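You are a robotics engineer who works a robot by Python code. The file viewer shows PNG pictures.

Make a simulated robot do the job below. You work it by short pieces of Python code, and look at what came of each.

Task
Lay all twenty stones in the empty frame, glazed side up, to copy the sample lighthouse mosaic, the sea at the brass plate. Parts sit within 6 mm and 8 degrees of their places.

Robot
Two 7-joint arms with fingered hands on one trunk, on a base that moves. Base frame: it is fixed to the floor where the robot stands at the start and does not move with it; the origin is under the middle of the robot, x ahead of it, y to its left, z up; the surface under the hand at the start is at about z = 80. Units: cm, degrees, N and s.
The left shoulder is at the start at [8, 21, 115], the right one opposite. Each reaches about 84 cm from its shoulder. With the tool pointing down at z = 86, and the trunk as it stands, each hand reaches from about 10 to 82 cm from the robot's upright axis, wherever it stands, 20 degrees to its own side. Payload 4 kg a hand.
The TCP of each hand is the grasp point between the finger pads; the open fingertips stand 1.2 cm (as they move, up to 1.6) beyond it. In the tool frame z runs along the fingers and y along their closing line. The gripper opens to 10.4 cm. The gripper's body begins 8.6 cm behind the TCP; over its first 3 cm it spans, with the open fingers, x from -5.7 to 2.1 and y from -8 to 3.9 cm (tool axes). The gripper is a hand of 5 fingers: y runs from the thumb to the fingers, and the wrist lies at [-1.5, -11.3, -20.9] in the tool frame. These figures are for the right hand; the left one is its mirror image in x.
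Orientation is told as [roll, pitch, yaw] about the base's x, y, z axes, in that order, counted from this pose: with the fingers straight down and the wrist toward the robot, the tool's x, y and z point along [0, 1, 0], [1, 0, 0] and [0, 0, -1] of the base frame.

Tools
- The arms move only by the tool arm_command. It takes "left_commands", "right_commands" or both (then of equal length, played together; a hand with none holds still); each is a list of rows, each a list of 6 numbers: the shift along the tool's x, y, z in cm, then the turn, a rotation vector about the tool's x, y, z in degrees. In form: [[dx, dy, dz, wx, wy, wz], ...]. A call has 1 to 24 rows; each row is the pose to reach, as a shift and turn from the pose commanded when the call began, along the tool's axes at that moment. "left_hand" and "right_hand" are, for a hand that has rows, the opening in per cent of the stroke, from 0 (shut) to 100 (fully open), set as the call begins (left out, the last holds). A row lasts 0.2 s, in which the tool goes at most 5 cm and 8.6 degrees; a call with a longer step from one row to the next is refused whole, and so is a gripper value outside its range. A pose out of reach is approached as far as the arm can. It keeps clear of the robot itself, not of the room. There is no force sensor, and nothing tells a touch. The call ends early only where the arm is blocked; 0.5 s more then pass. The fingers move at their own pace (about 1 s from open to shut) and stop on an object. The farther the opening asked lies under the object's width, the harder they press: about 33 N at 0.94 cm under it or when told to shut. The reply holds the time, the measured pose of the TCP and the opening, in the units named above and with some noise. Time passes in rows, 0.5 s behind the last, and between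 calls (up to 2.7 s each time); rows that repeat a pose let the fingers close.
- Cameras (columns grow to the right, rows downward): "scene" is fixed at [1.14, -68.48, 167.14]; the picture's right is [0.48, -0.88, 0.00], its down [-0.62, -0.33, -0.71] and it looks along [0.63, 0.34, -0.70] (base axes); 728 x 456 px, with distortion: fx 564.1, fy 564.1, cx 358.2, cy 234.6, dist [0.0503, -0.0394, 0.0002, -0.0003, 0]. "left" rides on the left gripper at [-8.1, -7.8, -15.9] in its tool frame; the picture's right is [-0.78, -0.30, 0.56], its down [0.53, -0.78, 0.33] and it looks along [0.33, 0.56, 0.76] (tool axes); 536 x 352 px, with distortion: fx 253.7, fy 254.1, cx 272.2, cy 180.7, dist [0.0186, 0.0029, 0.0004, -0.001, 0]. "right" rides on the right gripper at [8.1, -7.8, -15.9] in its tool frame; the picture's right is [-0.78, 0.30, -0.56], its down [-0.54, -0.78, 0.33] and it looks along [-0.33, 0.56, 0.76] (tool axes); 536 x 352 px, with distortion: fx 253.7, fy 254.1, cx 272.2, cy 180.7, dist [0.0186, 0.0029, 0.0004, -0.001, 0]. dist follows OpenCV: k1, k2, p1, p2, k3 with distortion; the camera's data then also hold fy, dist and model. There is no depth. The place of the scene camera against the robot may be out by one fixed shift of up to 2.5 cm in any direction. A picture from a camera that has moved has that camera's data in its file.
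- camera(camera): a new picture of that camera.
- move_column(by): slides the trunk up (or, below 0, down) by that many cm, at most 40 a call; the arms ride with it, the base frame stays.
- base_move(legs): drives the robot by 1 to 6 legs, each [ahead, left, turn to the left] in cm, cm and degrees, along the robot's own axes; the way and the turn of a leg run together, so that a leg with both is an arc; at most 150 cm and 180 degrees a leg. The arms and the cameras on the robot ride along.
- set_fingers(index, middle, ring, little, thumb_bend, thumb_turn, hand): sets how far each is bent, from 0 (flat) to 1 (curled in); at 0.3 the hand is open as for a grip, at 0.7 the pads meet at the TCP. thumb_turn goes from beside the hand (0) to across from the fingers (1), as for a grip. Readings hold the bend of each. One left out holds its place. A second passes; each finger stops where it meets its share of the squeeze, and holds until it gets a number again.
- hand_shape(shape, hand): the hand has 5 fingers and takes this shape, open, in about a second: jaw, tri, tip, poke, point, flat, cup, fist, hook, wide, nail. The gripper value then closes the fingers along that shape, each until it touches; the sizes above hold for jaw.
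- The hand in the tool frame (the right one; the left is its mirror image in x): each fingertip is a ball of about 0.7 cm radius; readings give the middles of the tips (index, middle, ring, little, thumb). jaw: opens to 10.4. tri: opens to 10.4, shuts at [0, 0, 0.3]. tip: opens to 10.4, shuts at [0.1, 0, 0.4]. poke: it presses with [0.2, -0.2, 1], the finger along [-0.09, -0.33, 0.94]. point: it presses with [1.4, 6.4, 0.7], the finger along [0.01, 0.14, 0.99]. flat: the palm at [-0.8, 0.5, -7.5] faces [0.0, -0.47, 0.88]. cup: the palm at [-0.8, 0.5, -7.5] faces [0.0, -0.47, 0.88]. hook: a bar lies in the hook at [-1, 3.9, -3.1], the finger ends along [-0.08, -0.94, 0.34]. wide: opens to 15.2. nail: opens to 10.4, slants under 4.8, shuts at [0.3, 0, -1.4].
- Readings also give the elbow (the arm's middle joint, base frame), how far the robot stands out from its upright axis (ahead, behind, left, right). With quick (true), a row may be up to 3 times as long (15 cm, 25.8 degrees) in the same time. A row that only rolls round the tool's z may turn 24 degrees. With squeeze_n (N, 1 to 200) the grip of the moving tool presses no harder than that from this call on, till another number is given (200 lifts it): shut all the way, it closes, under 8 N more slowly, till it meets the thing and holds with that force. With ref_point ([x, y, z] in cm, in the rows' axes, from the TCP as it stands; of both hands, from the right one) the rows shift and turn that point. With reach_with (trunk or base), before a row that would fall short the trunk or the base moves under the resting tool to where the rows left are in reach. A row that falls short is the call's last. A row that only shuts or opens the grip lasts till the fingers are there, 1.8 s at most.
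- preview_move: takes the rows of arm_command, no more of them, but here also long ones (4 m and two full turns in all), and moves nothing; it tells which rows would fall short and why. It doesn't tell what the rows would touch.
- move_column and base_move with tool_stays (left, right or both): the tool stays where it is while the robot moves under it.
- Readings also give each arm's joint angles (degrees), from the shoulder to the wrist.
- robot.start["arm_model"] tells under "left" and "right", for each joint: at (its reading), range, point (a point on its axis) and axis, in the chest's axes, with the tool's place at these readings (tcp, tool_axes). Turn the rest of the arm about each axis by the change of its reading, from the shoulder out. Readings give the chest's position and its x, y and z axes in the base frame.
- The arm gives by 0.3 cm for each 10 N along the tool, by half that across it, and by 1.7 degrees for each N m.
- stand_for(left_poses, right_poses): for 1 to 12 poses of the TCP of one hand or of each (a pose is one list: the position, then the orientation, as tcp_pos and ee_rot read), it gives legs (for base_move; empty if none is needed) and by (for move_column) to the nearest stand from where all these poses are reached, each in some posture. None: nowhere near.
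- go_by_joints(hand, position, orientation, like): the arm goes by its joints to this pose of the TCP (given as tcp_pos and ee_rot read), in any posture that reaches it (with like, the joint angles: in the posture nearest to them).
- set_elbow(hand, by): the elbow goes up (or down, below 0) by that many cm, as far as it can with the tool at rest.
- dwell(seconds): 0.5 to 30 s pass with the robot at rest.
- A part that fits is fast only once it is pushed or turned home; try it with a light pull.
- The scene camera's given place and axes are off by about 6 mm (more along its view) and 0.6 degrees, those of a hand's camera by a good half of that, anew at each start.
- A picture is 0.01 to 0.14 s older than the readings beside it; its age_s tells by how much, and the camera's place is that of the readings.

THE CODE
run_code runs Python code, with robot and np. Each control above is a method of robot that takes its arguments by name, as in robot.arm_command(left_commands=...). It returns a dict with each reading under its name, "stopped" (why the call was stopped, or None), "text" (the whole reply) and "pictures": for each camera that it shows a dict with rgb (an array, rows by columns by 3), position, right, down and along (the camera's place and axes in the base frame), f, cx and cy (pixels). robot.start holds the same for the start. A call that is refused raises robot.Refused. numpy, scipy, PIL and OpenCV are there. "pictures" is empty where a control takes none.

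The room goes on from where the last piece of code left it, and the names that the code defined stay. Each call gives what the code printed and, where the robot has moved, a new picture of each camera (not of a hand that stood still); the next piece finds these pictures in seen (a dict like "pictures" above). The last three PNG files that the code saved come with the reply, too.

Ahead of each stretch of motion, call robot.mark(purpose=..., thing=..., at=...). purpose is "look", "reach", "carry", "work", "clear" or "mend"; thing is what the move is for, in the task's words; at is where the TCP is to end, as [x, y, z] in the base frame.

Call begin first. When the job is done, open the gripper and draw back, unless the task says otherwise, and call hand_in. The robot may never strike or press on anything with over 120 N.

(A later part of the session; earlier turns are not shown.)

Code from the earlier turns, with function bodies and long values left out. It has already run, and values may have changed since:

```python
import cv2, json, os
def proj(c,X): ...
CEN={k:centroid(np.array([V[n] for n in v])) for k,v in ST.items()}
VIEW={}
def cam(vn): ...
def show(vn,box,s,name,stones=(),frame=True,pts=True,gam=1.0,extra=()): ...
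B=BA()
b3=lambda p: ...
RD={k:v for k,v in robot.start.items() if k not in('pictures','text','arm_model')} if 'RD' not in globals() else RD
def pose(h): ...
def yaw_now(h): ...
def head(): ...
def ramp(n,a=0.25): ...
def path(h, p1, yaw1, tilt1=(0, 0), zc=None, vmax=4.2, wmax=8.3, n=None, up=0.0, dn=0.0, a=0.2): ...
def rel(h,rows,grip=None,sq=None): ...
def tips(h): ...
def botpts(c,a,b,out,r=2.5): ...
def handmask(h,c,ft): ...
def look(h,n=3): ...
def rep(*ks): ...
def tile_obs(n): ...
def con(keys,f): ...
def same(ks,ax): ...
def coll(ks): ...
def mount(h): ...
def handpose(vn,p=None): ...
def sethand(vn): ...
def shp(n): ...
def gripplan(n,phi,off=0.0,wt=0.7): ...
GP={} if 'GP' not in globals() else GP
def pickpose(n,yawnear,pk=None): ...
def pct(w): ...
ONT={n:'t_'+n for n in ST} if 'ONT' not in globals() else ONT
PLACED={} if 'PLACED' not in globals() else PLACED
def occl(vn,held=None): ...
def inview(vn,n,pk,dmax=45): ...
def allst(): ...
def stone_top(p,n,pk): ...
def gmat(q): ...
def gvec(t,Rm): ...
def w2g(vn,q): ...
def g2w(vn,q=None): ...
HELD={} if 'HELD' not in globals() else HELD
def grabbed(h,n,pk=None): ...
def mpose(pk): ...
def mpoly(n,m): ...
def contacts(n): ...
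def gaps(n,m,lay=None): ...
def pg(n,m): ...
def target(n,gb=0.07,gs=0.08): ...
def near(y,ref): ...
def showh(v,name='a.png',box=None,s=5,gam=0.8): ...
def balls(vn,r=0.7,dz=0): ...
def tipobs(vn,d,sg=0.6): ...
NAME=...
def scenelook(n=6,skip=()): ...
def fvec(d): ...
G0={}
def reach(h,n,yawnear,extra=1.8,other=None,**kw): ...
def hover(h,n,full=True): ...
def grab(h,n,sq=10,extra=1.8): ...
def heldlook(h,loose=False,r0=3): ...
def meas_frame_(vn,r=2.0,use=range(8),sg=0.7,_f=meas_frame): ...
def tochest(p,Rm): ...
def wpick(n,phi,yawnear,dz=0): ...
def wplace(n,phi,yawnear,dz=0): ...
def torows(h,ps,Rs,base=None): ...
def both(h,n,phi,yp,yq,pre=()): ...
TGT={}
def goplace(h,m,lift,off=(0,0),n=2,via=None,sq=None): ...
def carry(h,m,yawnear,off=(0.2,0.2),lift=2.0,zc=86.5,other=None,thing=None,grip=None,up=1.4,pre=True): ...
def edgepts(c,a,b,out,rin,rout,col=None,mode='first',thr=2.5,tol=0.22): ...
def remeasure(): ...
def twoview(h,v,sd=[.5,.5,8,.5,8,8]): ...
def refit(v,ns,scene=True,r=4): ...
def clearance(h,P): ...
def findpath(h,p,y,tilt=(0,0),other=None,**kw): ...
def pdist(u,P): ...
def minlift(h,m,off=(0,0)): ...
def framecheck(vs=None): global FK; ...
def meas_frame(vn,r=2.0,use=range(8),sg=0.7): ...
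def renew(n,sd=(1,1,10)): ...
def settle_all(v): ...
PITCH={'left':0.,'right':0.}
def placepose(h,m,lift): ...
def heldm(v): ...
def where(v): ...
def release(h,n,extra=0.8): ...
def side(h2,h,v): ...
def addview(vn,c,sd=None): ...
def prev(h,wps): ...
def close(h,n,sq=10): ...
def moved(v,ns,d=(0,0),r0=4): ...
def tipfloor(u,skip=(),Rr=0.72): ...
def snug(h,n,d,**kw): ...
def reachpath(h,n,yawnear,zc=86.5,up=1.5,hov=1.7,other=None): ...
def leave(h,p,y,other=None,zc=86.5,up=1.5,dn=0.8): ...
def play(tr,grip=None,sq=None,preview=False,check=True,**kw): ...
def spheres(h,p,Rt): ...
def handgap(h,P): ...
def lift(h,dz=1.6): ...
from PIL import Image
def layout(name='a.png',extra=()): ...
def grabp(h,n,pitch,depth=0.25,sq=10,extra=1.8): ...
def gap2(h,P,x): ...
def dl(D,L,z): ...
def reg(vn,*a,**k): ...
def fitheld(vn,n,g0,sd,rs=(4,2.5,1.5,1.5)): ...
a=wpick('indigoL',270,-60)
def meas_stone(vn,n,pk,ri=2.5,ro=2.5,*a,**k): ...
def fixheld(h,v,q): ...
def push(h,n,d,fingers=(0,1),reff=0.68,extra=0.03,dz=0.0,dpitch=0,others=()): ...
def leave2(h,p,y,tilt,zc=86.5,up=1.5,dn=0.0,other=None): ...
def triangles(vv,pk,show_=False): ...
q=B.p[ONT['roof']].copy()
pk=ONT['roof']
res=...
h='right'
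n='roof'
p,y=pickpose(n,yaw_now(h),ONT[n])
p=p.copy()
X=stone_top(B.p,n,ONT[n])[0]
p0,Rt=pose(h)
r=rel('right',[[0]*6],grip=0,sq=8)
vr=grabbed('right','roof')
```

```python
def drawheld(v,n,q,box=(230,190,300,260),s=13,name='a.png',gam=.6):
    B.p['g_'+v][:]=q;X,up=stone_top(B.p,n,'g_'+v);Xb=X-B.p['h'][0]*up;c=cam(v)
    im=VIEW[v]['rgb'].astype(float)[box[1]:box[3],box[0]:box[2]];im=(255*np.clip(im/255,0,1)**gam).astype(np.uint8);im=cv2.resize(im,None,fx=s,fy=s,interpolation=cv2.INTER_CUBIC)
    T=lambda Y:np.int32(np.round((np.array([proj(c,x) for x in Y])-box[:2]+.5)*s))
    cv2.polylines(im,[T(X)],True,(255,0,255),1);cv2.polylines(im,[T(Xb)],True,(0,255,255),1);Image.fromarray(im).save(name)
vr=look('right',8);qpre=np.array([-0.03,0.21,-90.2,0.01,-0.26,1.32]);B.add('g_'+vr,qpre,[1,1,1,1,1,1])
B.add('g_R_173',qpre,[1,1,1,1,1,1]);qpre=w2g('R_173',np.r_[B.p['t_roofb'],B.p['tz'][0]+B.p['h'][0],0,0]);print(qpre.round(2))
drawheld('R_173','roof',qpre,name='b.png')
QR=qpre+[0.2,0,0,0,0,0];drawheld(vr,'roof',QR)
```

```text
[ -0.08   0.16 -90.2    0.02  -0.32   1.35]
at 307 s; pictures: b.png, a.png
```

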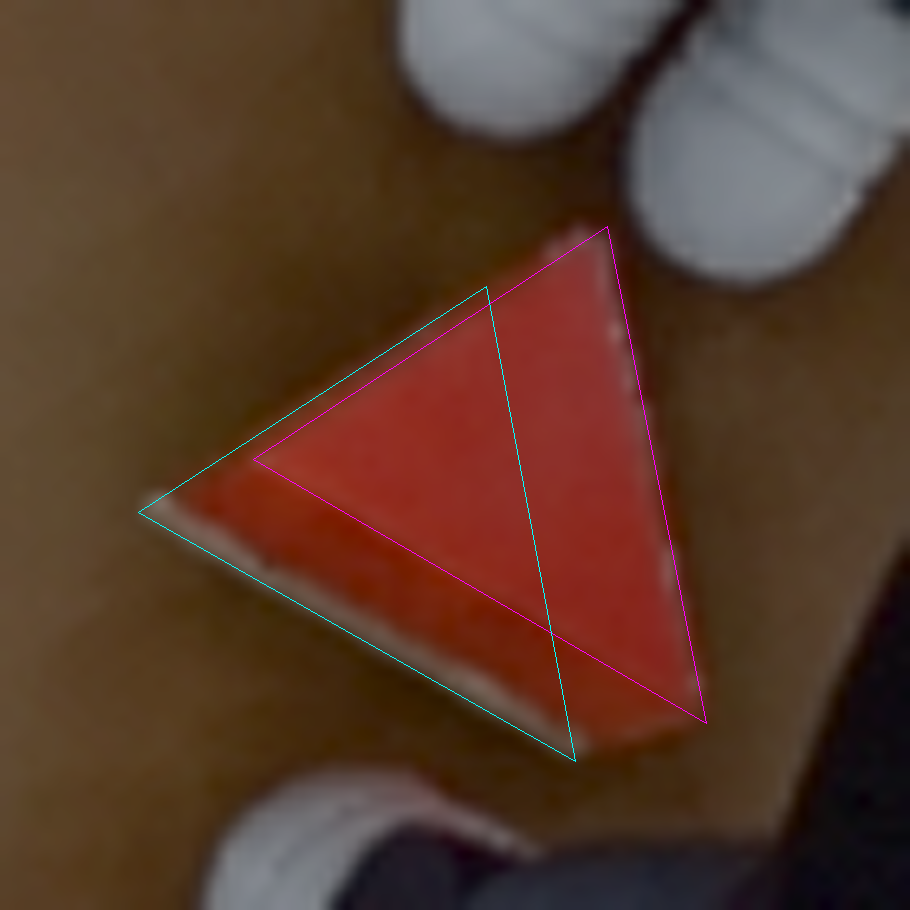

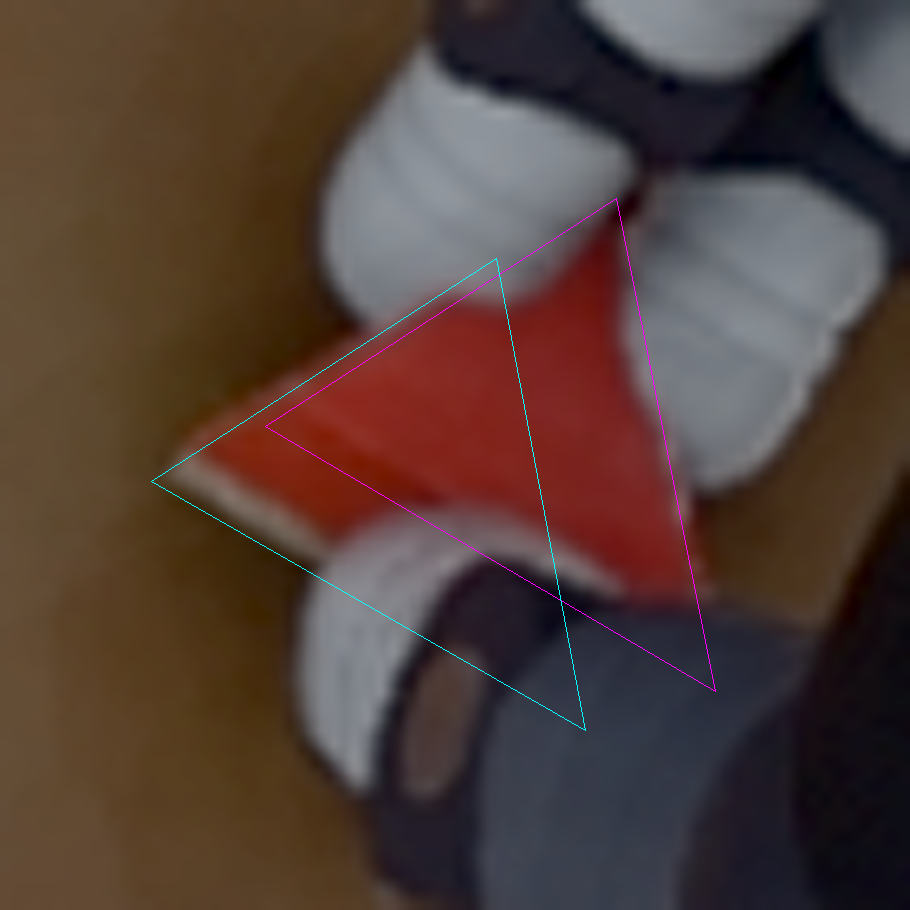

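```python
QR=qpre+[0.3,0,0,0,0,0]
_fh2=fitheld
def fitheld(vn,n,g0,sd,rs=(4,2.5,1.5,1.5)):
    if n=='roof':
        B.add('g_'+vn,QR.copy(),sd);HELD[VIEW[vn]['name']]=(n,QR.copy(),vn);return QR
    return _fh2(vn,n,g0,sd,rs)
HELD['right']=('roof',QR.copy(),vr)
vr=lift('right')
drawheld(vr,'roof',QR)
```

```text
width 1.12 [[0.73, 1.11, 0.39], [-0.85, 1.13, 0.3], [-0.01, -1.24, 0.19]]
R_176 nothing known in view
hand by picture [ 67.28 -63.98  83.16] [ 0.13 -1.39 14.62] minus reading [-0.13 -0.15 -0.02] [-0.04 -0.11 -0.18]
at 309 s; pictures: scene, right, a.png
```

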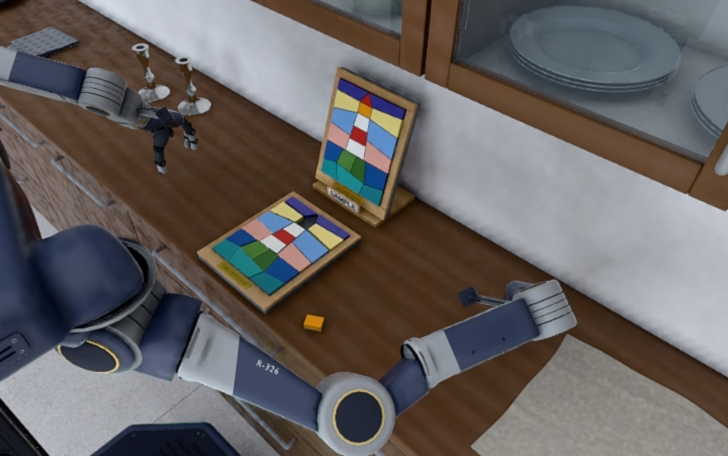

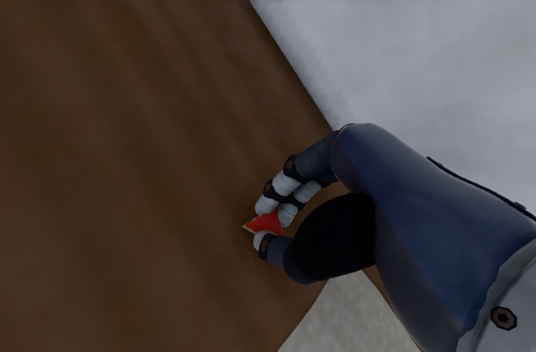

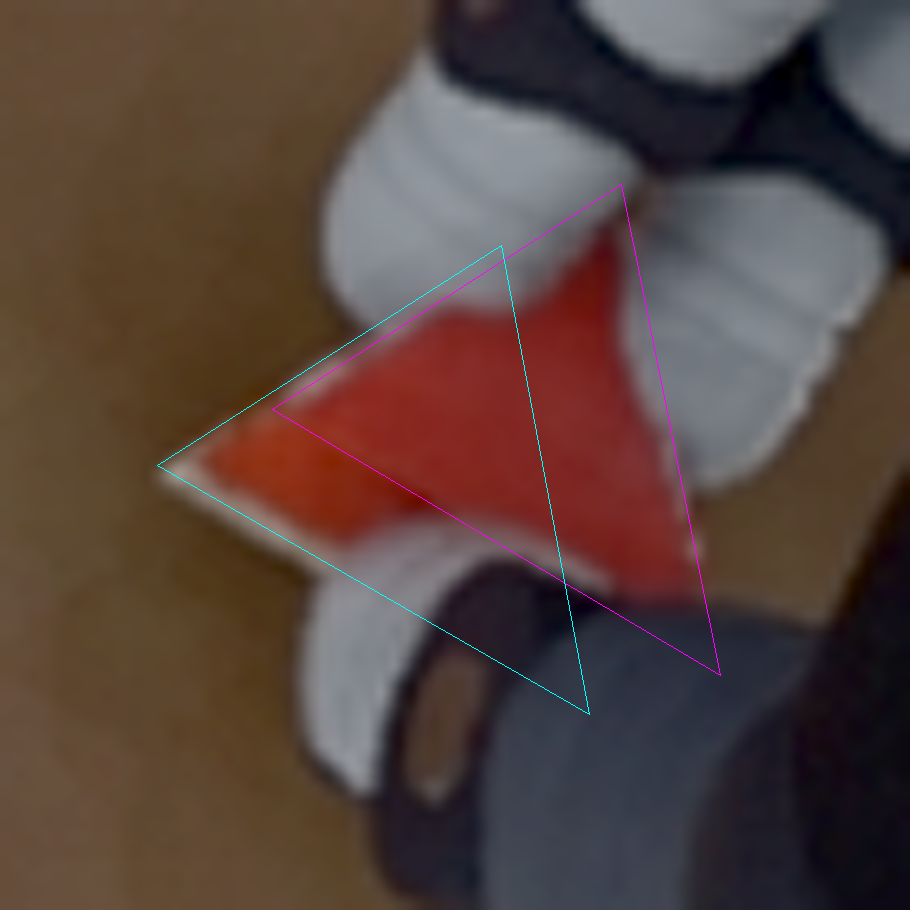

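```python
QR[0]=0.19;HELD['right']=('roof',QR.copy(),vr)
m=np.r_[CEN['roof']+[-0.02,-0.45],0];pg('roof',m);PITCH['right']=-18.;print(minlift('right',m))
p,e=placepose('right',m,2.7);P=findpath('right',p,near(e[2],-14),e[:2],zc=86.2,up=0,dn=0.8,vmax=3.6,a=0.25);print(len(P),handgap('right',P),P[-1].round(1))
vr=carry('right',m,-14,off=(0,0),lift=2.7,zc=86.2,up=0,pre=False)
drawheld(vr,'roof',QR,name='b.png');showh(vr,box=(190,150,330,290),s=7,gam=.6)
```

```text
roof off [-0.02 -0.45  0.  ] R:indigoR(0.49,0.46) L:indigoL(0.24,0.27)
[1.47 1.38 0.71]
path variant 1 0 clearance (np.float64(7.4), 'fingers/sample')
17 (7.4, 15, 2, 2) [ 74.6 -17.4  84.8  -0.  -18.  -14.2]
path variant 1 0 clearance (np.float64(7.4), 'fingers/sample')
right at [ 74.9  -17.07  84.53] [ -0.2 -18.6 -14.4] err [ 0.32  0.29 -0.25] [-0.33 -0.53 -0.25] w 1.11 rows 17
R_177 stones ['blueL', 'blueR', 'red', 'white1', 'indigoL', 'yellowL'] res (0.3861209297200038, 941) v [-0.02 -0.    0.12 -0.11  0.05  0.01]
hand by picture [ 74.9  -17.12  84.42] [ -0.   -18.39 -14.55] minus reading [ 0.   -0.05 -0.11] [ 0.23  0.16 -0.08]
roof off [-0.33 -0.17 -0.39] R:indigoR(0.60,0.56) L:indigoL(-0.16,-0.15)
  underside corners over floor [1.72 1.74 2.44] tips over their floor [np.float64(0.87), np.float64(1.14), np.float64(1.62)]
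Traceback (most recent call last):
  File "code186", line 5, in <module>
    drawheld(vr,'roof',QR,name='b.png');showh(vr,box=(190,150,330,290),s=7,gam=.6)
                                        ~~~~~^^^^^^^^^^^^^^^^^^^^^^^^^^^^^^^^^^^^^
KeyError: ('R_177', 'roof', 'g_R_177')
at 312 s; pictures: scene, right, b.png
```

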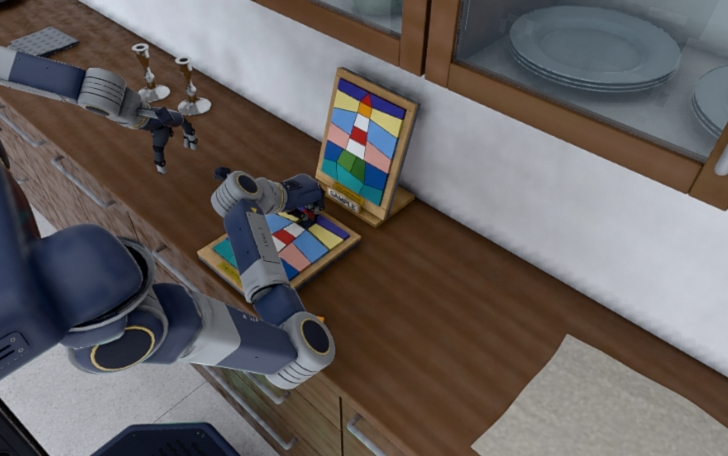

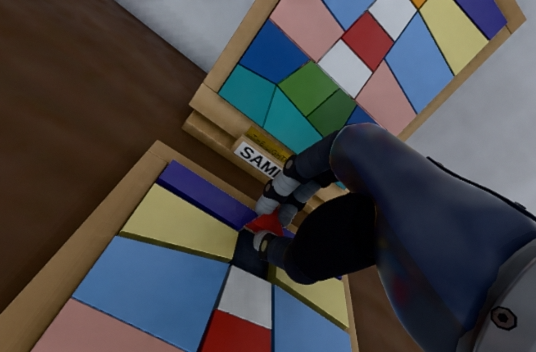

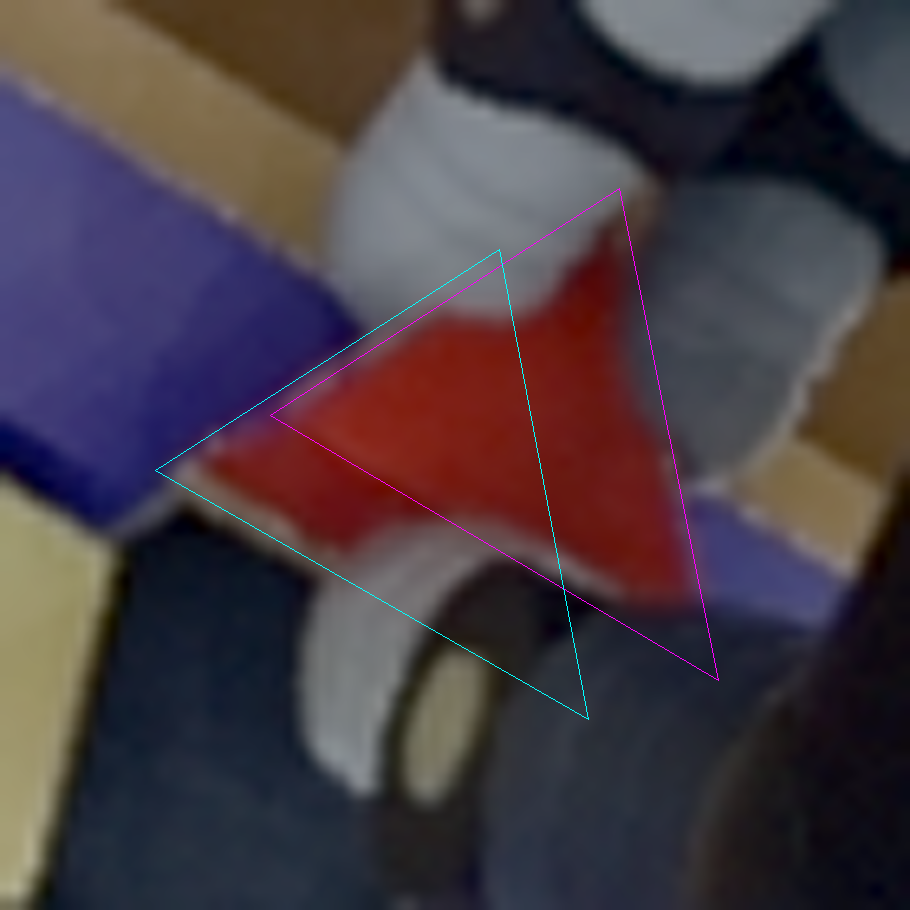

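```python
ns=['blueL','yellowL','indigoL','white1','yellowR','red','blueR']
for n in ns:
    B.obs.pop((vr,n,PLACED[n]),None);renew(n,(.1,.1,1))
occl(vr,('roof','g_'+vr));reg(vr,new=ns,r0=2);vs=scenelook(6);B.solve([PLACED[n] for n in ns]+['v_'+vr],hub=.35);sethand(vr)
for n in ns:pg(n,mpose(PLACED[n]))
where(vr)
show(vr,(130,160,340,330),5.5,'a.png',allst(),gam=.6)
```

```text
R_177 stones ['blueL', 'blueR', 'white1', 'indigoL', 'yellowL'] res (0.129949209415358, 872) v [-0.01  0.03  0.07  0.    0.04 -0.02]
hand by picture [ 74.87 -17.1   84.45] [ -0.03 -18.46 -14.44] minus reading [-0.03 -0.03 -0.08] [0.19 0.1  0.02]
blueL off [-0.09 -0.46 -0.03] B:pinkL(0.02,0.04) R:red(0.20,0.14) R:white1(0.26,0.17) T:yellowL(0.33,0.31) L:rim(0.05,0.05)
yellowL off [-0.03 -0.29  0.14] B:blueL(0.32,0.33) T:indigoL(0.37,0.55) L:rim(0.11,0.11)
indigoL off [ 0.01  0.01 -1.2 ] B:yellowL(0.55,0.37) T:rim(0.18,0.01) L:rim(0.17,0.13)
white1 off [-0.02 -0.47  1.67] B:red(-0.03,-0.02) R:blueR(0.21,0.28) L:blueL(0.17,0.25)
yellowR off [ 0.07  0.07 -0.05] B:blueR(0.54,0.50) R:rim(0.07,0.07) T:indigoR(0.19,0.21)
red off [-0.05 -0.3   1.55] B:white2(0.04,0.02) R:pinkR(0.18,0.22) R:blueR(0.27,0.31) T:white1(-0.02,-0.03) L:pinkL(0.21,0.23) L:blueL(0.13,0.20)
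blueR off [ 0.07 -0.28  0.12] B:pinkR(0.17,0.19) R:rim(0.07,0.08) T:yellowR(0.50,0.54) L:red(0.31,0.27) L:white1(0.29,0.21)
roof off [-0.33 -0.2  -0.29] R:indigoR(0.62,0.58) L:indigoL(-0.08,-0.05)
  underside corners over floor [1.75 1.77 2.48] tips over their floor [np.float64(0.9), np.float64(1.19), np.float64(1.65)]
at 312 s; pictures: a.png
```

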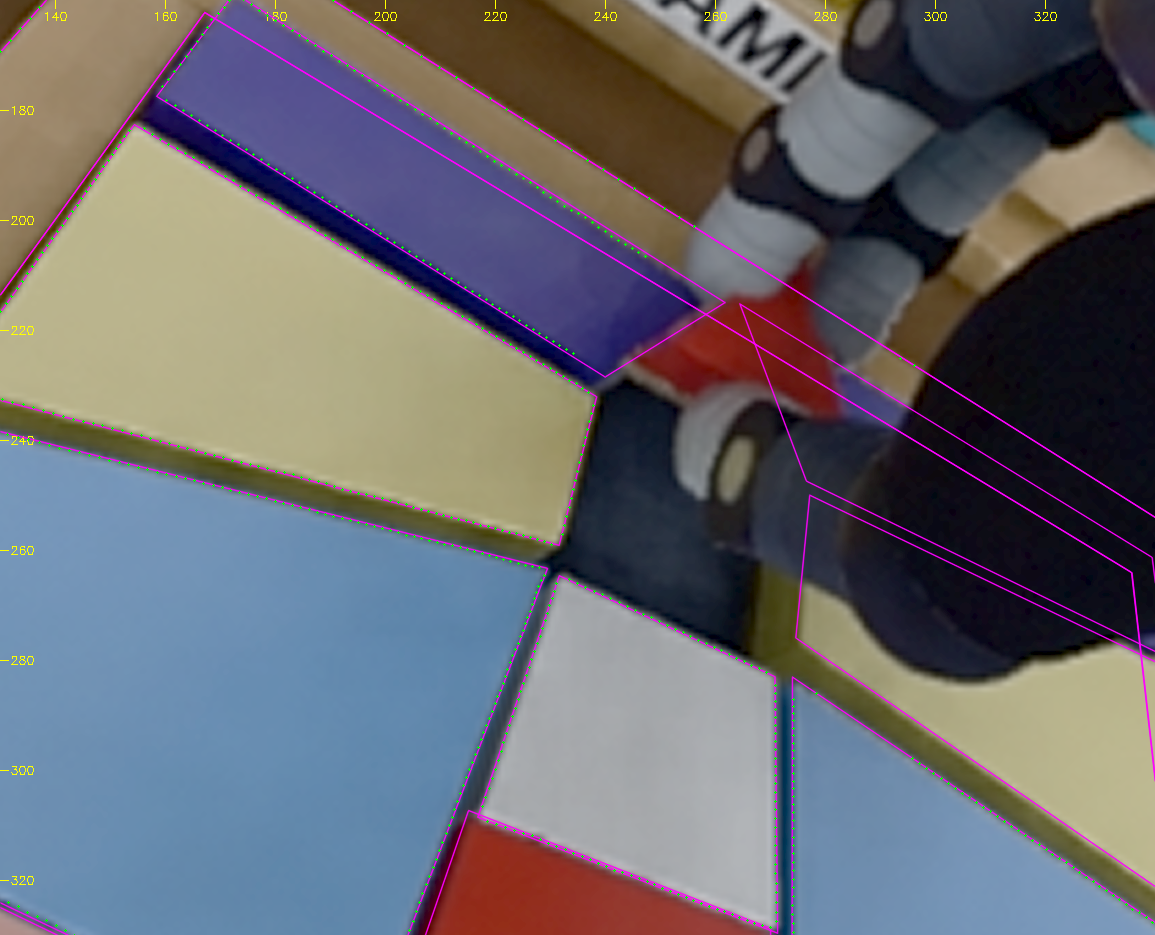

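```python
m=np.r_[CEN['roof']+[0.0,-0.45],0.5];print(minlift('right',m))
vr=goplace('right',m,1.4,off=(0,0),via=[((0.03,-0.03),2.45),((0.02,-0.02),1.9)],sq=6)
drawheld(vr,'roof',QR,name='b.png');show(vr,(190,160,330,290),8,'a.png',allst(),gam=.6)
```

```text
[1.47 1.38 0.71]
right at [ 74.58 -17.49  83.53] [  0.1 -17.9 -14.1] err [-0.1  -0.2   0.17] [ 0.12  0.07 -0.36] w 1.19 rows 3
R_179 stones ['blueL', 'blueR', 'red', 'white1', 'indigoL', 'yellowL'] res (0.1954262169190126, 955) v [-0.16 -0.07 -0.03 -0.   -0.07 -0.01]
hand by picture [ 74.61 -17.47  83.51] [  0.27 -17.89 -14.05] minus reading [ 0.03  0.02 -0.02] [ 0.16 -0.03  0.1 ]
roof off [ 0.08 -0.37  0.15] R:indigoR(0.36,0.34) L:indigoL(0.35,0.41)
  underside corners over floor [0.83 0.83 1.52] tips over their floor [np.float64(0.03), np.float64(0.08), np.float64(0.69)]
at 314 s; pictures: scene, right, b.png, a.png
```

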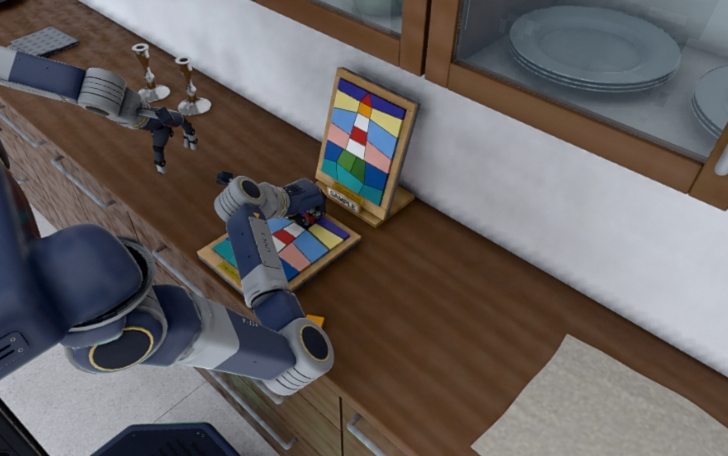

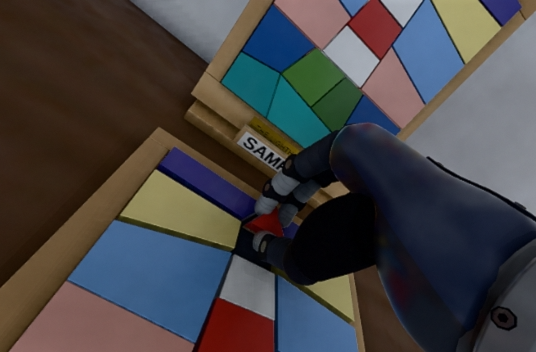

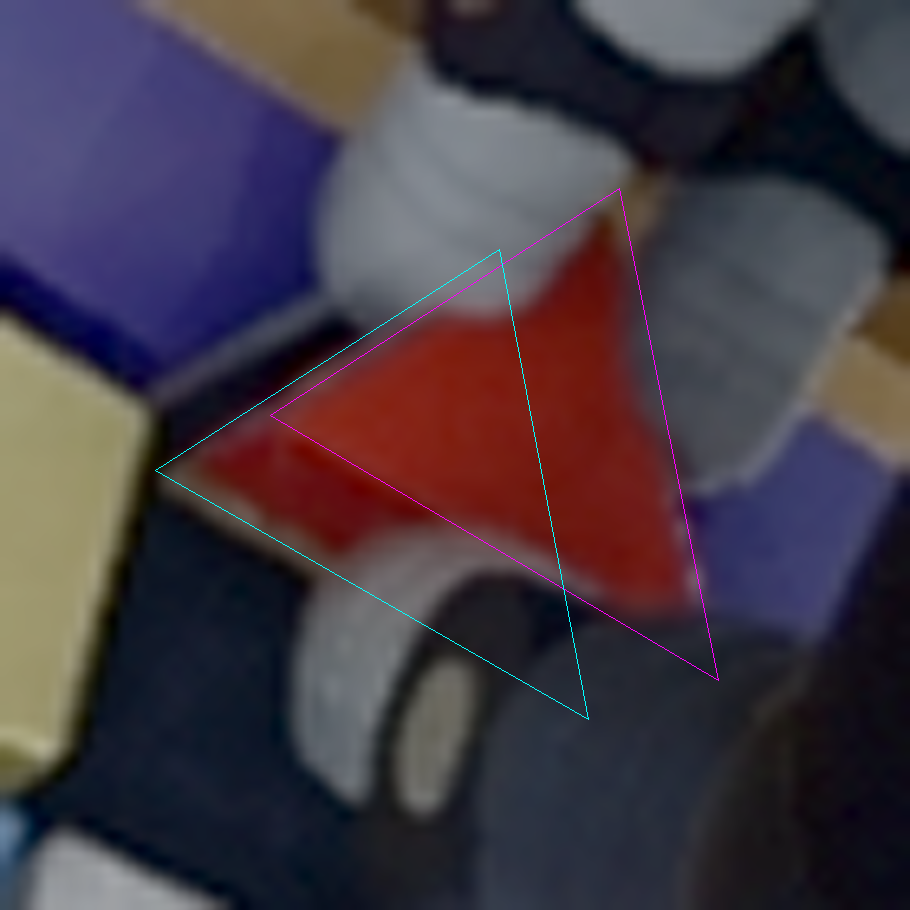

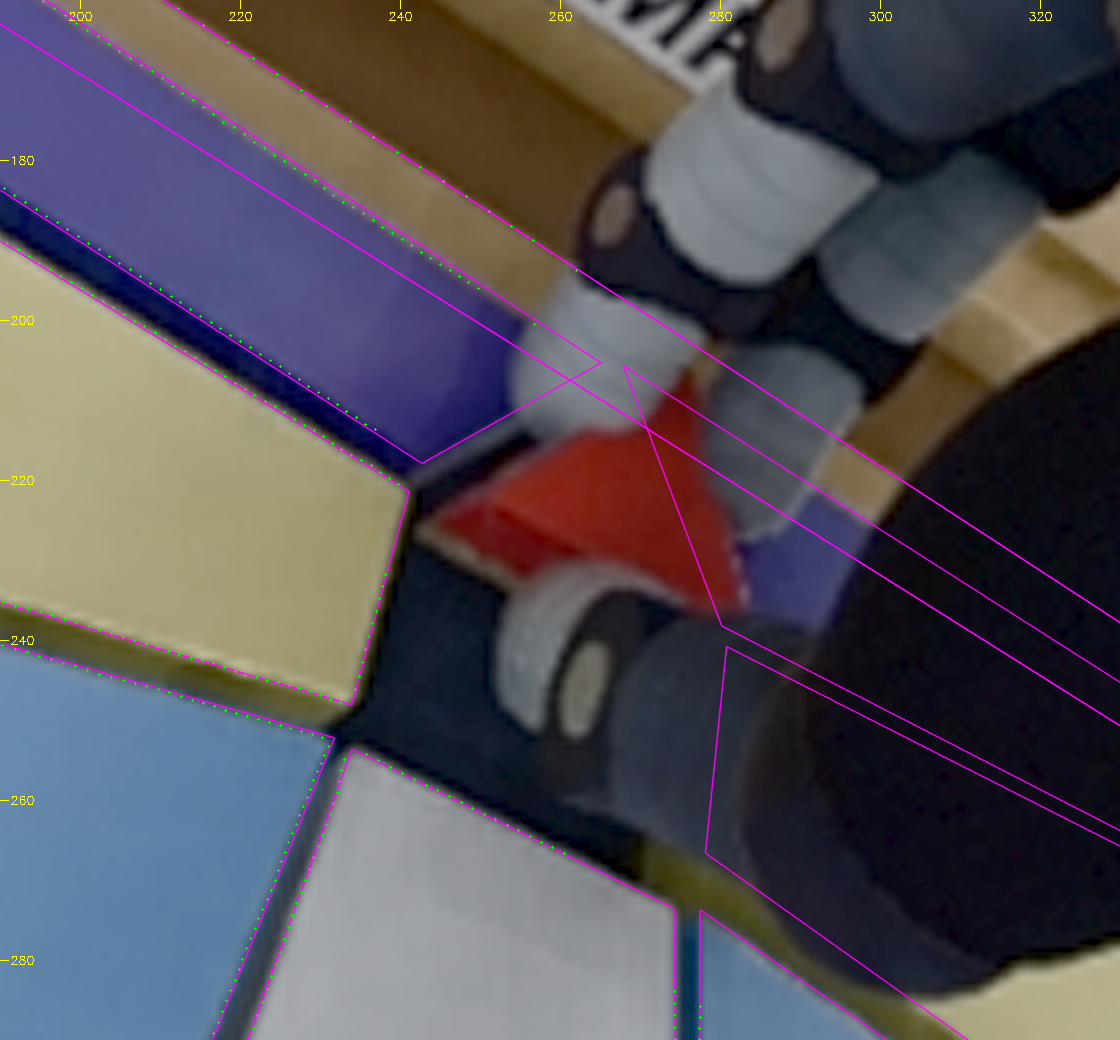

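```python
vr=release('right','roof',extra=-0.1)
print(RD['right_grip_width'],np.array(RD['right_fingertips'])[[0,1,4]].tolist())
show(vr,(210,180,310,270),11,'a.png',allst(),gam=.6)
```

```text
R_180 stones ['blueL', 'blueR', 'red', 'white1', 'indigoL', 'yellowL', 'roof'] res (0.17759208804689824, 987) v [-0.15 -0.04 -0.   -0.01 -0.08 -0.01]
hand by picture [ 74.62 -17.48  83.52] [  0.27 -17.9  -14.03] minus reading [ 0.03 -0.01 -0.04] [ 0.16 -0.04  0.13]
roof off [ 0.14 -0.25  0.06] R:indigoR(0.24,0.22) L:indigoL(0.33,0.38)
2.3 [[0.89, 1.83, 0.35], [-0.9, 1.89, 0.42], [0.05, -1.95, 0.31]]
at 315 s; pictures: scene, right, a.png
```

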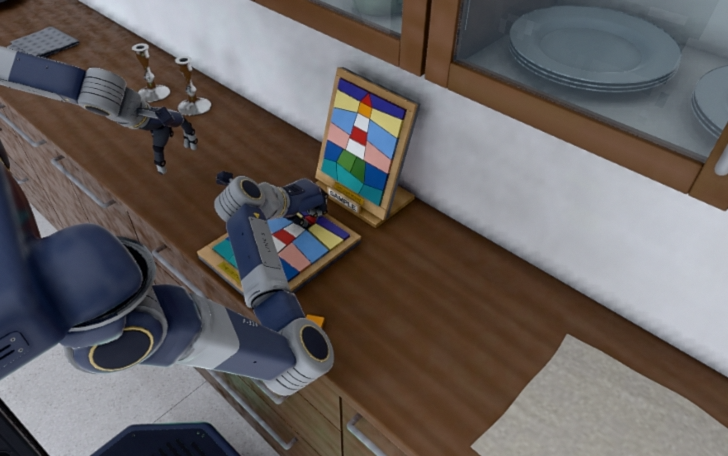

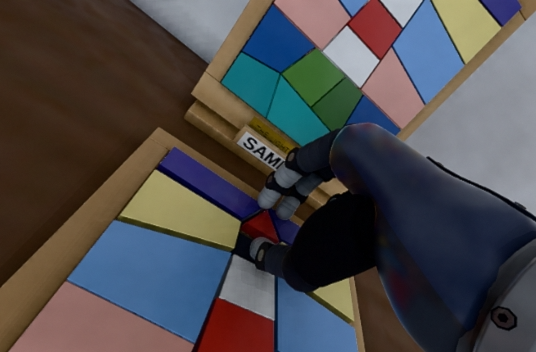

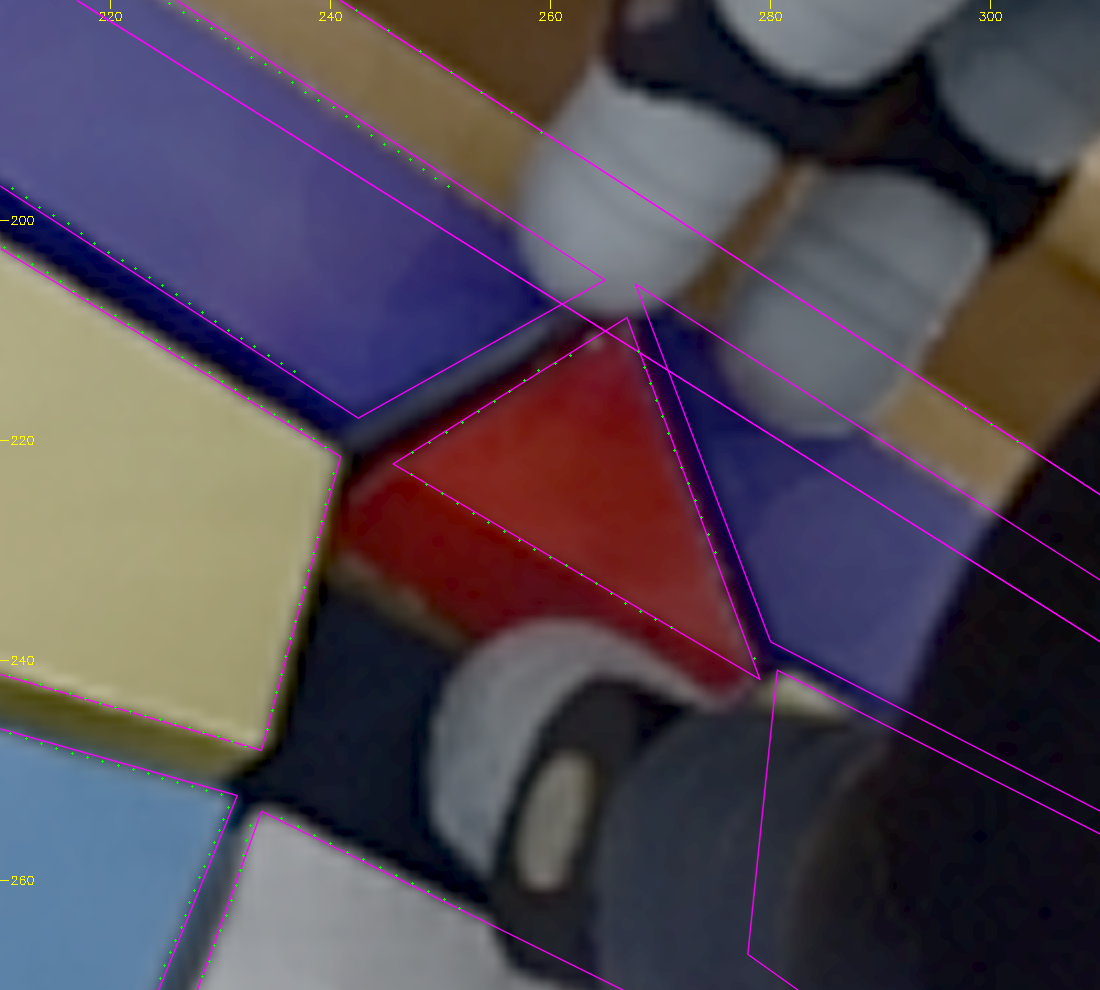

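```python
print((tips('right')[[0,1,4],2]-B.p['fz'][0]).round(2))
vr=push('right','roof',(0,0.27),fingers=(4,),reff=0.68,extra=0.06,dz=-0.15)
show(vr,(210,180,310,270),11,'a.png',allst(),gam=.6)
```

```text
[2.46 2.41 1.33]
free [np.float64(0.95)] tip z over floor [1.33]
right at [ 75.79 -17.71  83.49] [  0.1 -17.8 -14.1] err [-0.06  0.09  0.12] [-0.14  0.13 -0.13] w 2.14 rows 3
R_181 stones ['blueL', 'white1', 'indigoL', 'yellowL', 'roof'] res (0.1496029189363102, 843) v [ 0.01 -0.1  -0.   -0.01 -0.04  0.  ]
hand by picture [ 75.83 -17.75  83.49] [  0.26 -17.82 -14.05] minus reading [ 0.04 -0.04 -0.  ] [ 0.15 -0.06  0.1 ]
roof off [0.11 0.2  0.  ] R:indigoR(0.02,-0.00) L:indigoL(0.06,0.11)
at 316 s; pictures: scene, right, a.png
```

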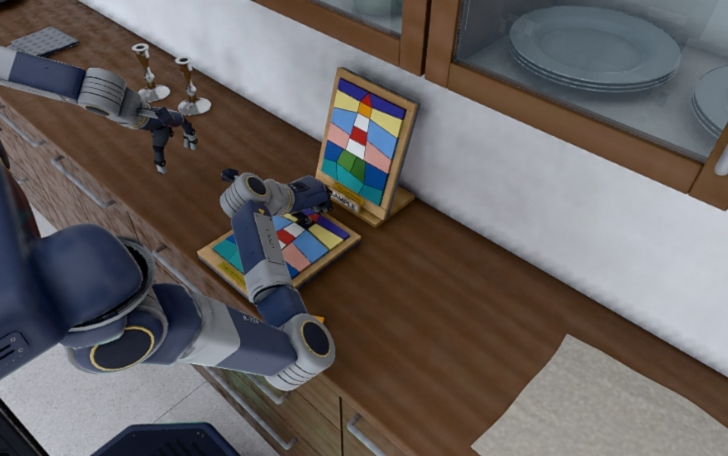

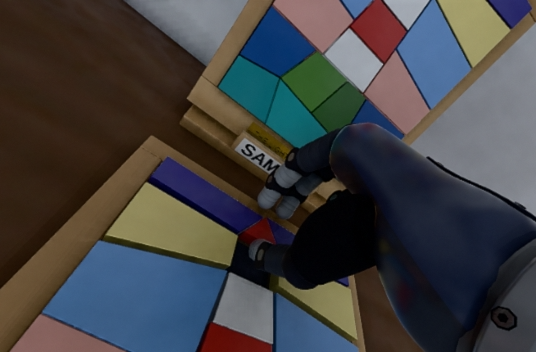

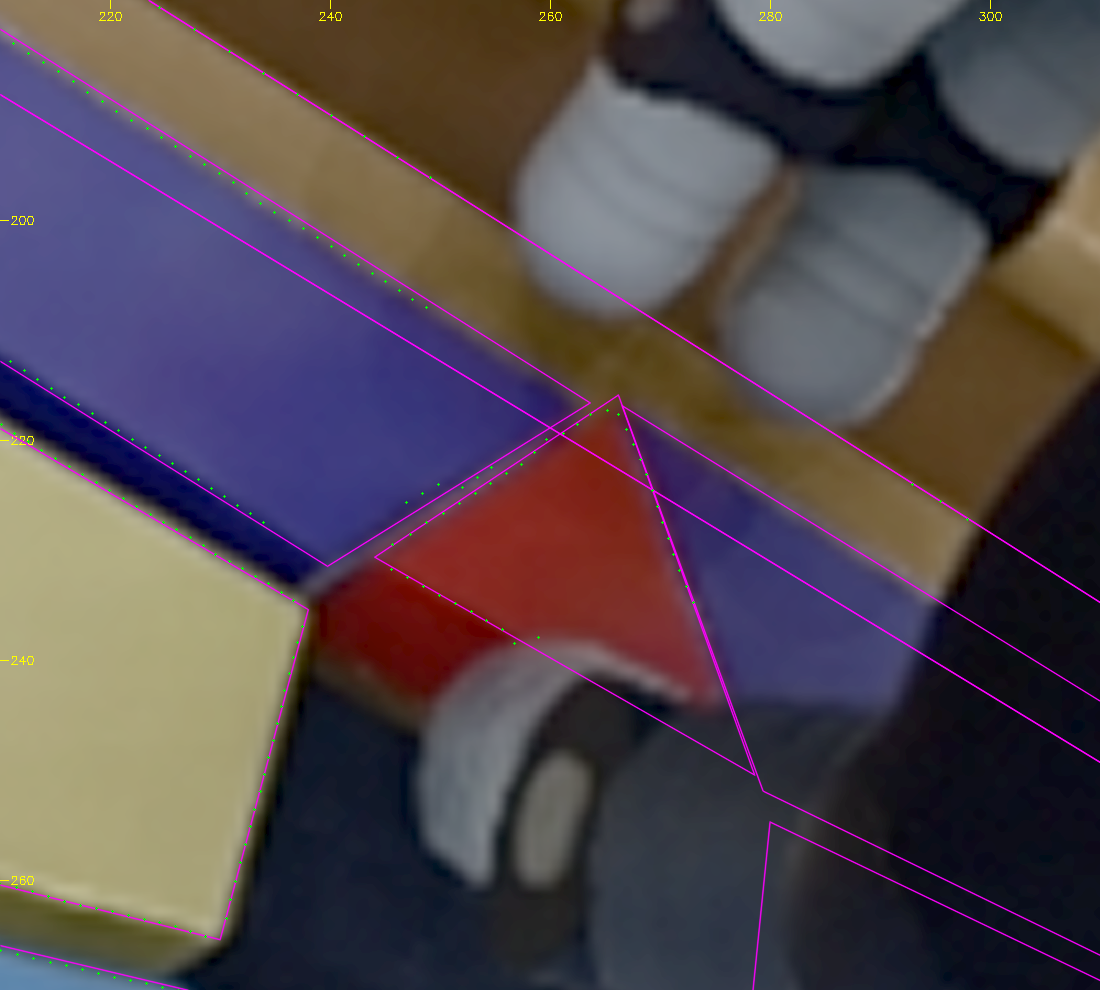

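```python
def fresh(views,ns,tag):
    old=dict(PLACED);keys=[]
    for n in ns:
        k='f%s_%s'%(tag,n);B.add(k,B.p[PLACED[n]],[.5,.5,5]);PLACED[n]=k
    for r_ in(2.0,1.5,1.5):
        keys=[]
        for vv in views:
            occl(vv) if not vv.startswith('S') and 'mask' not in VIEW[vv] else None
            for n in ns:
                if inview(vv,n,PLACED[n]):
                    meas_stone(vv,n,PLACED[n],r_,1.2)
                    if (vv,n,PLACED[n]) in B.obs:keys.append((vv,n,PLACED[n]))
            keys+=[k for k in B.obs if k[0]==vv and k[1]=='frame']
        res=B.solve([PLACED[n] for n in ns]+['v_'+vv for vv in views if not vv.startswith('S')],keys,hub=.35)
    print(res)
    for n in ns:
        k=PLACED[n];mm=mpose(k);d=mm[:2]-CEN[n];print('%-8s'%n,d.round(2),'dist %.2f'%np.linalg.norm(d),'ang %.1f'%mm[2],'views',sum(q[1]==n for q in keys),'was',(mpose(old[n])[:2]-CEN[n]).round(2))
    return old
vs=scenelook(8)
ns=[n for n in PLACED if n not in('roof','yellowR','yellowL')]
old=fresh([vs,'S_165' if 'S_165' in VIEW else vs,'R_148','R_149','R_150','R_151','R_177','R_179','R_181'],ns,'a')
```

```text
(0.18773224149226966, 8153)
tealL    [ 0.07 -0.21] dist 0.22 ang -0.1 views 6 was [ 0.05 -0.07]
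tealR    [ 0.1  -0.07] dist 0.12 ang 0.1 views 1 was [ 0.03 -0.07]
tealM    [ 0.09 -0.06] dist 0.11 ang 0.1 views 1 was [-0.03 -0.07]
dblueL   [-0.05 -0.29] dist 0.29 ang 0.1 views 5 was [-0.06 -0.17]
greenR   [ 0.07 -0.11] dist 0.13 ang 1.6 views 1 was [ 0.15 -0.23]
dblueR   [ 0.1  -0.18] dist 0.21 ang -0.4 views 1 was [ 0.07 -0.15]
greenL   [ 0.23 -0.28] dist 0.36 ang 0.7 views 5 was [ 0.18 -0.16]
pinkL    [-0.08 -0.42] dist 0.43 ang 0.3 views 5 was [-0.1  -0.33]
pinkR    [ 0.1  -0.36] dist 0.38 ang 0.0 views 1 was [ 0.02 -0.29]
white2   [-0.09 -0.24] dist 0.26 ang 1.7 views 5 was [-0.15 -0.19]
blueL    [-0.07 -0.51] dist 0.51 ang -0.0 views 8 was [-0.09 -0.46]
blueR    [ 0.13 -0.31] dist 0.34 ang 0.1 views 4 was [ 0.07 -0.28]
red      [ 0.02 -0.35] dist 0.35 ang 1.7 views 6 was [-0.05 -0.3 ]
white1   [ 0.03 -0.49] dist 0.49 ang 1.8 views 9 was [-0.02 -0.47]
indigoR  [ 0.1  -0.04] dist 0.11 ang -0.1 views 2 was [0.01 0.08]
indigoL  [0.01 0.03] dist 0.03 ang -1.2 views 4 was [0.01 0.01]
at 316 s; pictures: none, as the robot has not moved
```

```python
for k in [k for k in B.obs if str(k[2]).startswith('fa_')]:del B.obs[k]
PLACED.update(old)
q=B.p[ONT['orange']];print(q,mpoly('orange',np.r_[0,0,0]).round(2))
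GP['orange']=gripplan('orange',90);a=wpick('orange',90,16);print(a);a2=wpick('orange',270,16);print(a2)
```

```text
Traceback (most recent call last):
  File "code192", line 1, in <module>
    for k in [k for k in B.obs if str(k[2]).startswith('fa_')]:del B.obs[k]
                                      ~^^^
IndexError: tuple index out of range
at 316 s; pictures: none, as the robot has not moved
```

```python
for k in [k for k in B.obs if len(k)>2 and str(k[2]).startswith('fa_')]:del B.obs[k]
PLACED.update(old)
q=B.p[ONT['orange']];print(q,mpoly('orange',np.r_[0,0,0]).round(2))
GP['orange']=gripplan('orange',90);a=wpick('orange',90,16);print(a);a2=wpick('orange',270,16);print(a2)
```

```text
[ 52.91519623 -31.81689289 -74.49951663] [[-1.5  -1.1 ]
 [ 1.78 -1.11]
 [ 1.78  1.16]
 [-1.49  1.15]]
orange finger edge spans [-1.8  1.5] thumb edge [-1.8  1.5] width 2.26 phi 90.0
[ 52.93589518 -31.81113444  81.45        15.54657305]
[ 52.93591651 -31.8111747   81.45       195.42795422]
at 316 s; pictures: none, as the robot has not moved
```

```python
DEPTH=0.25
P,p=reachpath('right','orange',16,zc=86,up=1.6);print(len(P),P[:5].round(1))
robot.mark(purpose='reach',thing=NAME['orange'],at=p.round(2).tolist())
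play({'right':P[:3]});TGT.pop('right',None)
play({'right':P[3:]},grip={'right':pct(GP['orange']['w']+1.8)},sq=10)
vr=hover('right','orange',full=False)
showh(vr)
```

```text
path variant 1 0 clearance (np.float64(7.7), 'fingers/sample')
10 [[ 75.4 -17.6  83.6   0.3 -17.8 -14. ]
 [ 75.4 -17.7  85.1   0.3 -17.8 -14. ]
 [ 72.9 -19.3  85.8   0.2 -15.8 -10.7]
 [ 69.5 -21.4  86.    0.2 -13.1  -6.2]
 [ 66.1 -23.5  86.    0.2 -10.4  -1.7]]
right at [ 72.99 -19.18  85.77] [ -0.2 -15.6 -10.2] err [ 0.1   0.08 -0.04] [-0.37  0.27  0.38] w 2.14 rows 3
right at [ 52.99 -32.03  83.26] [ 0.2 -0.5 15.1] err [ 0.05 -0.22  0.06] [ 0.33 -0.43 -0.45] w 3.69 rows 7
R_183 stones ['orange', 'tealR', 'greenR', 'dblueR', 'pinkR', 'blueR', 'red', 'white1', 'indigoR', 'yellowR', 'roof'] res (0.256787983023867, 1000) v [ 0.1  -0.   -0.01  0.01  0.13 -0.04]
hand by picture [ 52.91 -32.04  83.23] [ 0.13 -0.39 15.1 ] minus reading [-0.08 -0.01 -0.03] [-0.1   0.09  0.  ]
to go [ 0.02  0.23 -1.73] 0.4
at 319 s; pictures: scene, right, a.png
```

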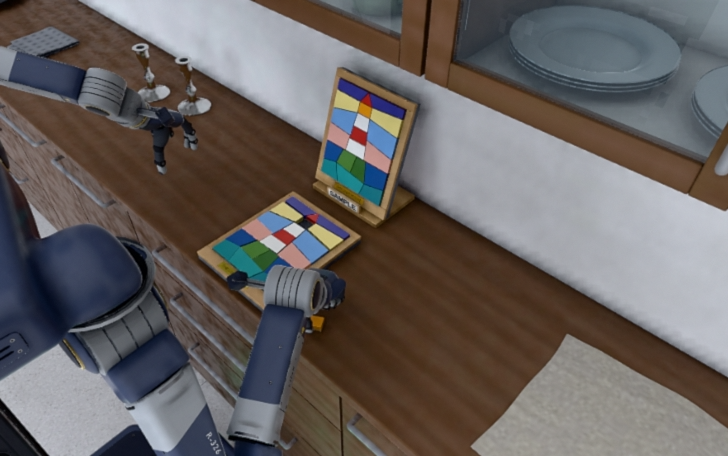

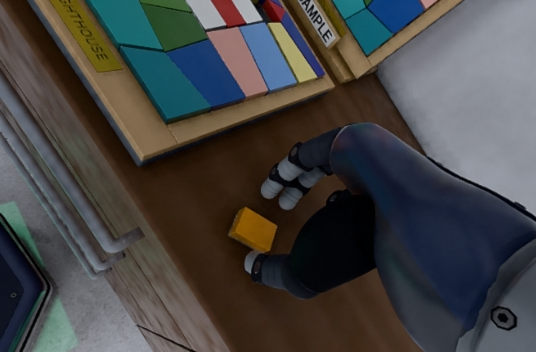

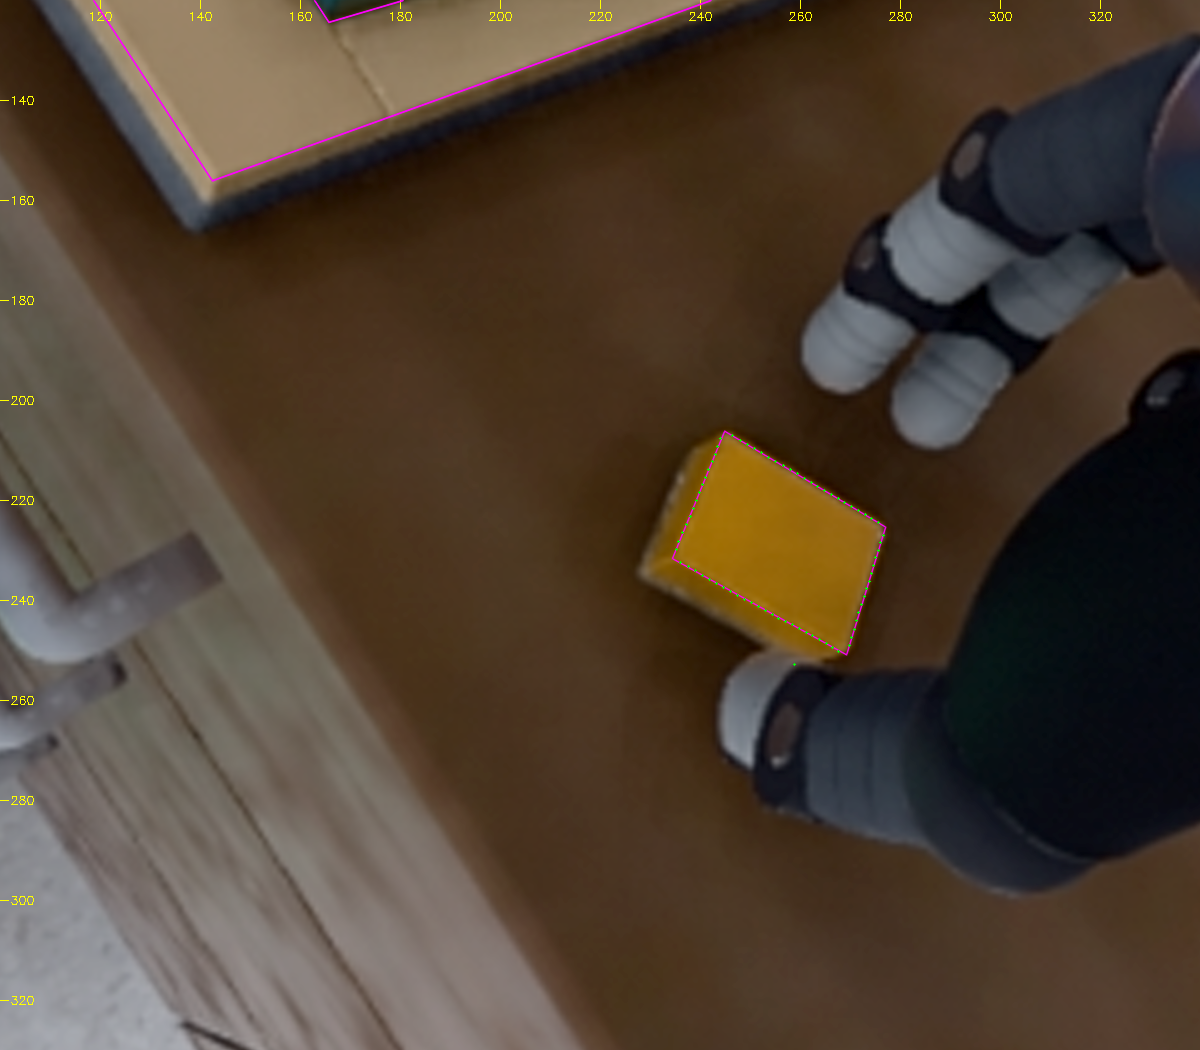

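```python
vr=grabp('right','orange',-1.5,0.22)
vr=lift('right')
showh(vr,box=(220,180,320,280),s=9)
m=np.r_[CEN['orange']+[0.02,-0.05],0.0];pg('orange',m);PITCH['right']=0;print(minlift('right',m))
```

```text
planned depths [0.26 0.18] [ 52.94 -31.81  81.53]
right at [ 52.9  -31.76  81.56] [ 0.2 -1.1 15.7] err [-0.03  0.13  0.02] [0.08 0.44 0.16] w 3.69 rows 2
open tips under top [0.28 0.23 0.21]
width 1.58 of 2.26 [[0.85, 1.36, 0.55], [-0.73, 1.68, 0.3], [-0.05, -1.7, 0.25]]
R_184 stones ['tealR', 'greenR', 'dblueR', 'pinkR', 'blueR', 'indigoR', 'yellowR'] res (0.23671215327619022, 781) v [-0.09 -0.05 -0.04  0.02 -0.04 -0.08]
held orange [ -0.12  -0.12 -84.56  -0.11  -0.21   1.17] change [-0.07 -0.01  5.62 -0.   -0.01  0.05] sd [0.01 0.01 0.55 0.02 0.19 0.2 ] [ 0.22 56.  ]
hand by picture [ 52.93 -31.7   81.51] [ 0.2  -1.12 15.68] minus reading [ 0.   -0.08 -0.02] [-0.02  0.08 -0.02]
tip centres under top [0.41 0.16 0.17]
width 1.46 [[0.85, 1.36, 0.55], [-0.9, 1.69, 0.4], [-0.17, -1.84, 0.29]]
held orange [ -0.13  -0.16 -84.76  -0.13   0.46   1.46] change [-0.01 -0.05 -0.2  -0.02  0.67  0.29] sd [0.02 0.02 0.5  0.03 0.38 0.44] [ 0.35 58.  ]
R_185 stones ['tealR', 'greenR', 'dblueR', 'pinkR', 'white2', 'blueR', 'red', 'white1', 'indigoR', 'yellowR', 'roof'] res (0.29418449491548654, 969) v [-0.05 -0.02  0.07 -0.04 -0.01 -0.06]
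hand by picture [ 52.8  -31.79  83.  ] [ 0.14 -1.15 15.62] minus reading [-0.07  0.01  0.1 ] [-0.05 -0.06 -0.08]
orange off [ 0.02 -0.05  0.  ] B:white1(0.61,0.50) R:yellowR(0.19,0.19) T:roof(0.39,0.40) L:yellowL(0.19,0.19)
[1.35 1.2  1.09]
at 323 s; pictures: scene, right, a.png
```

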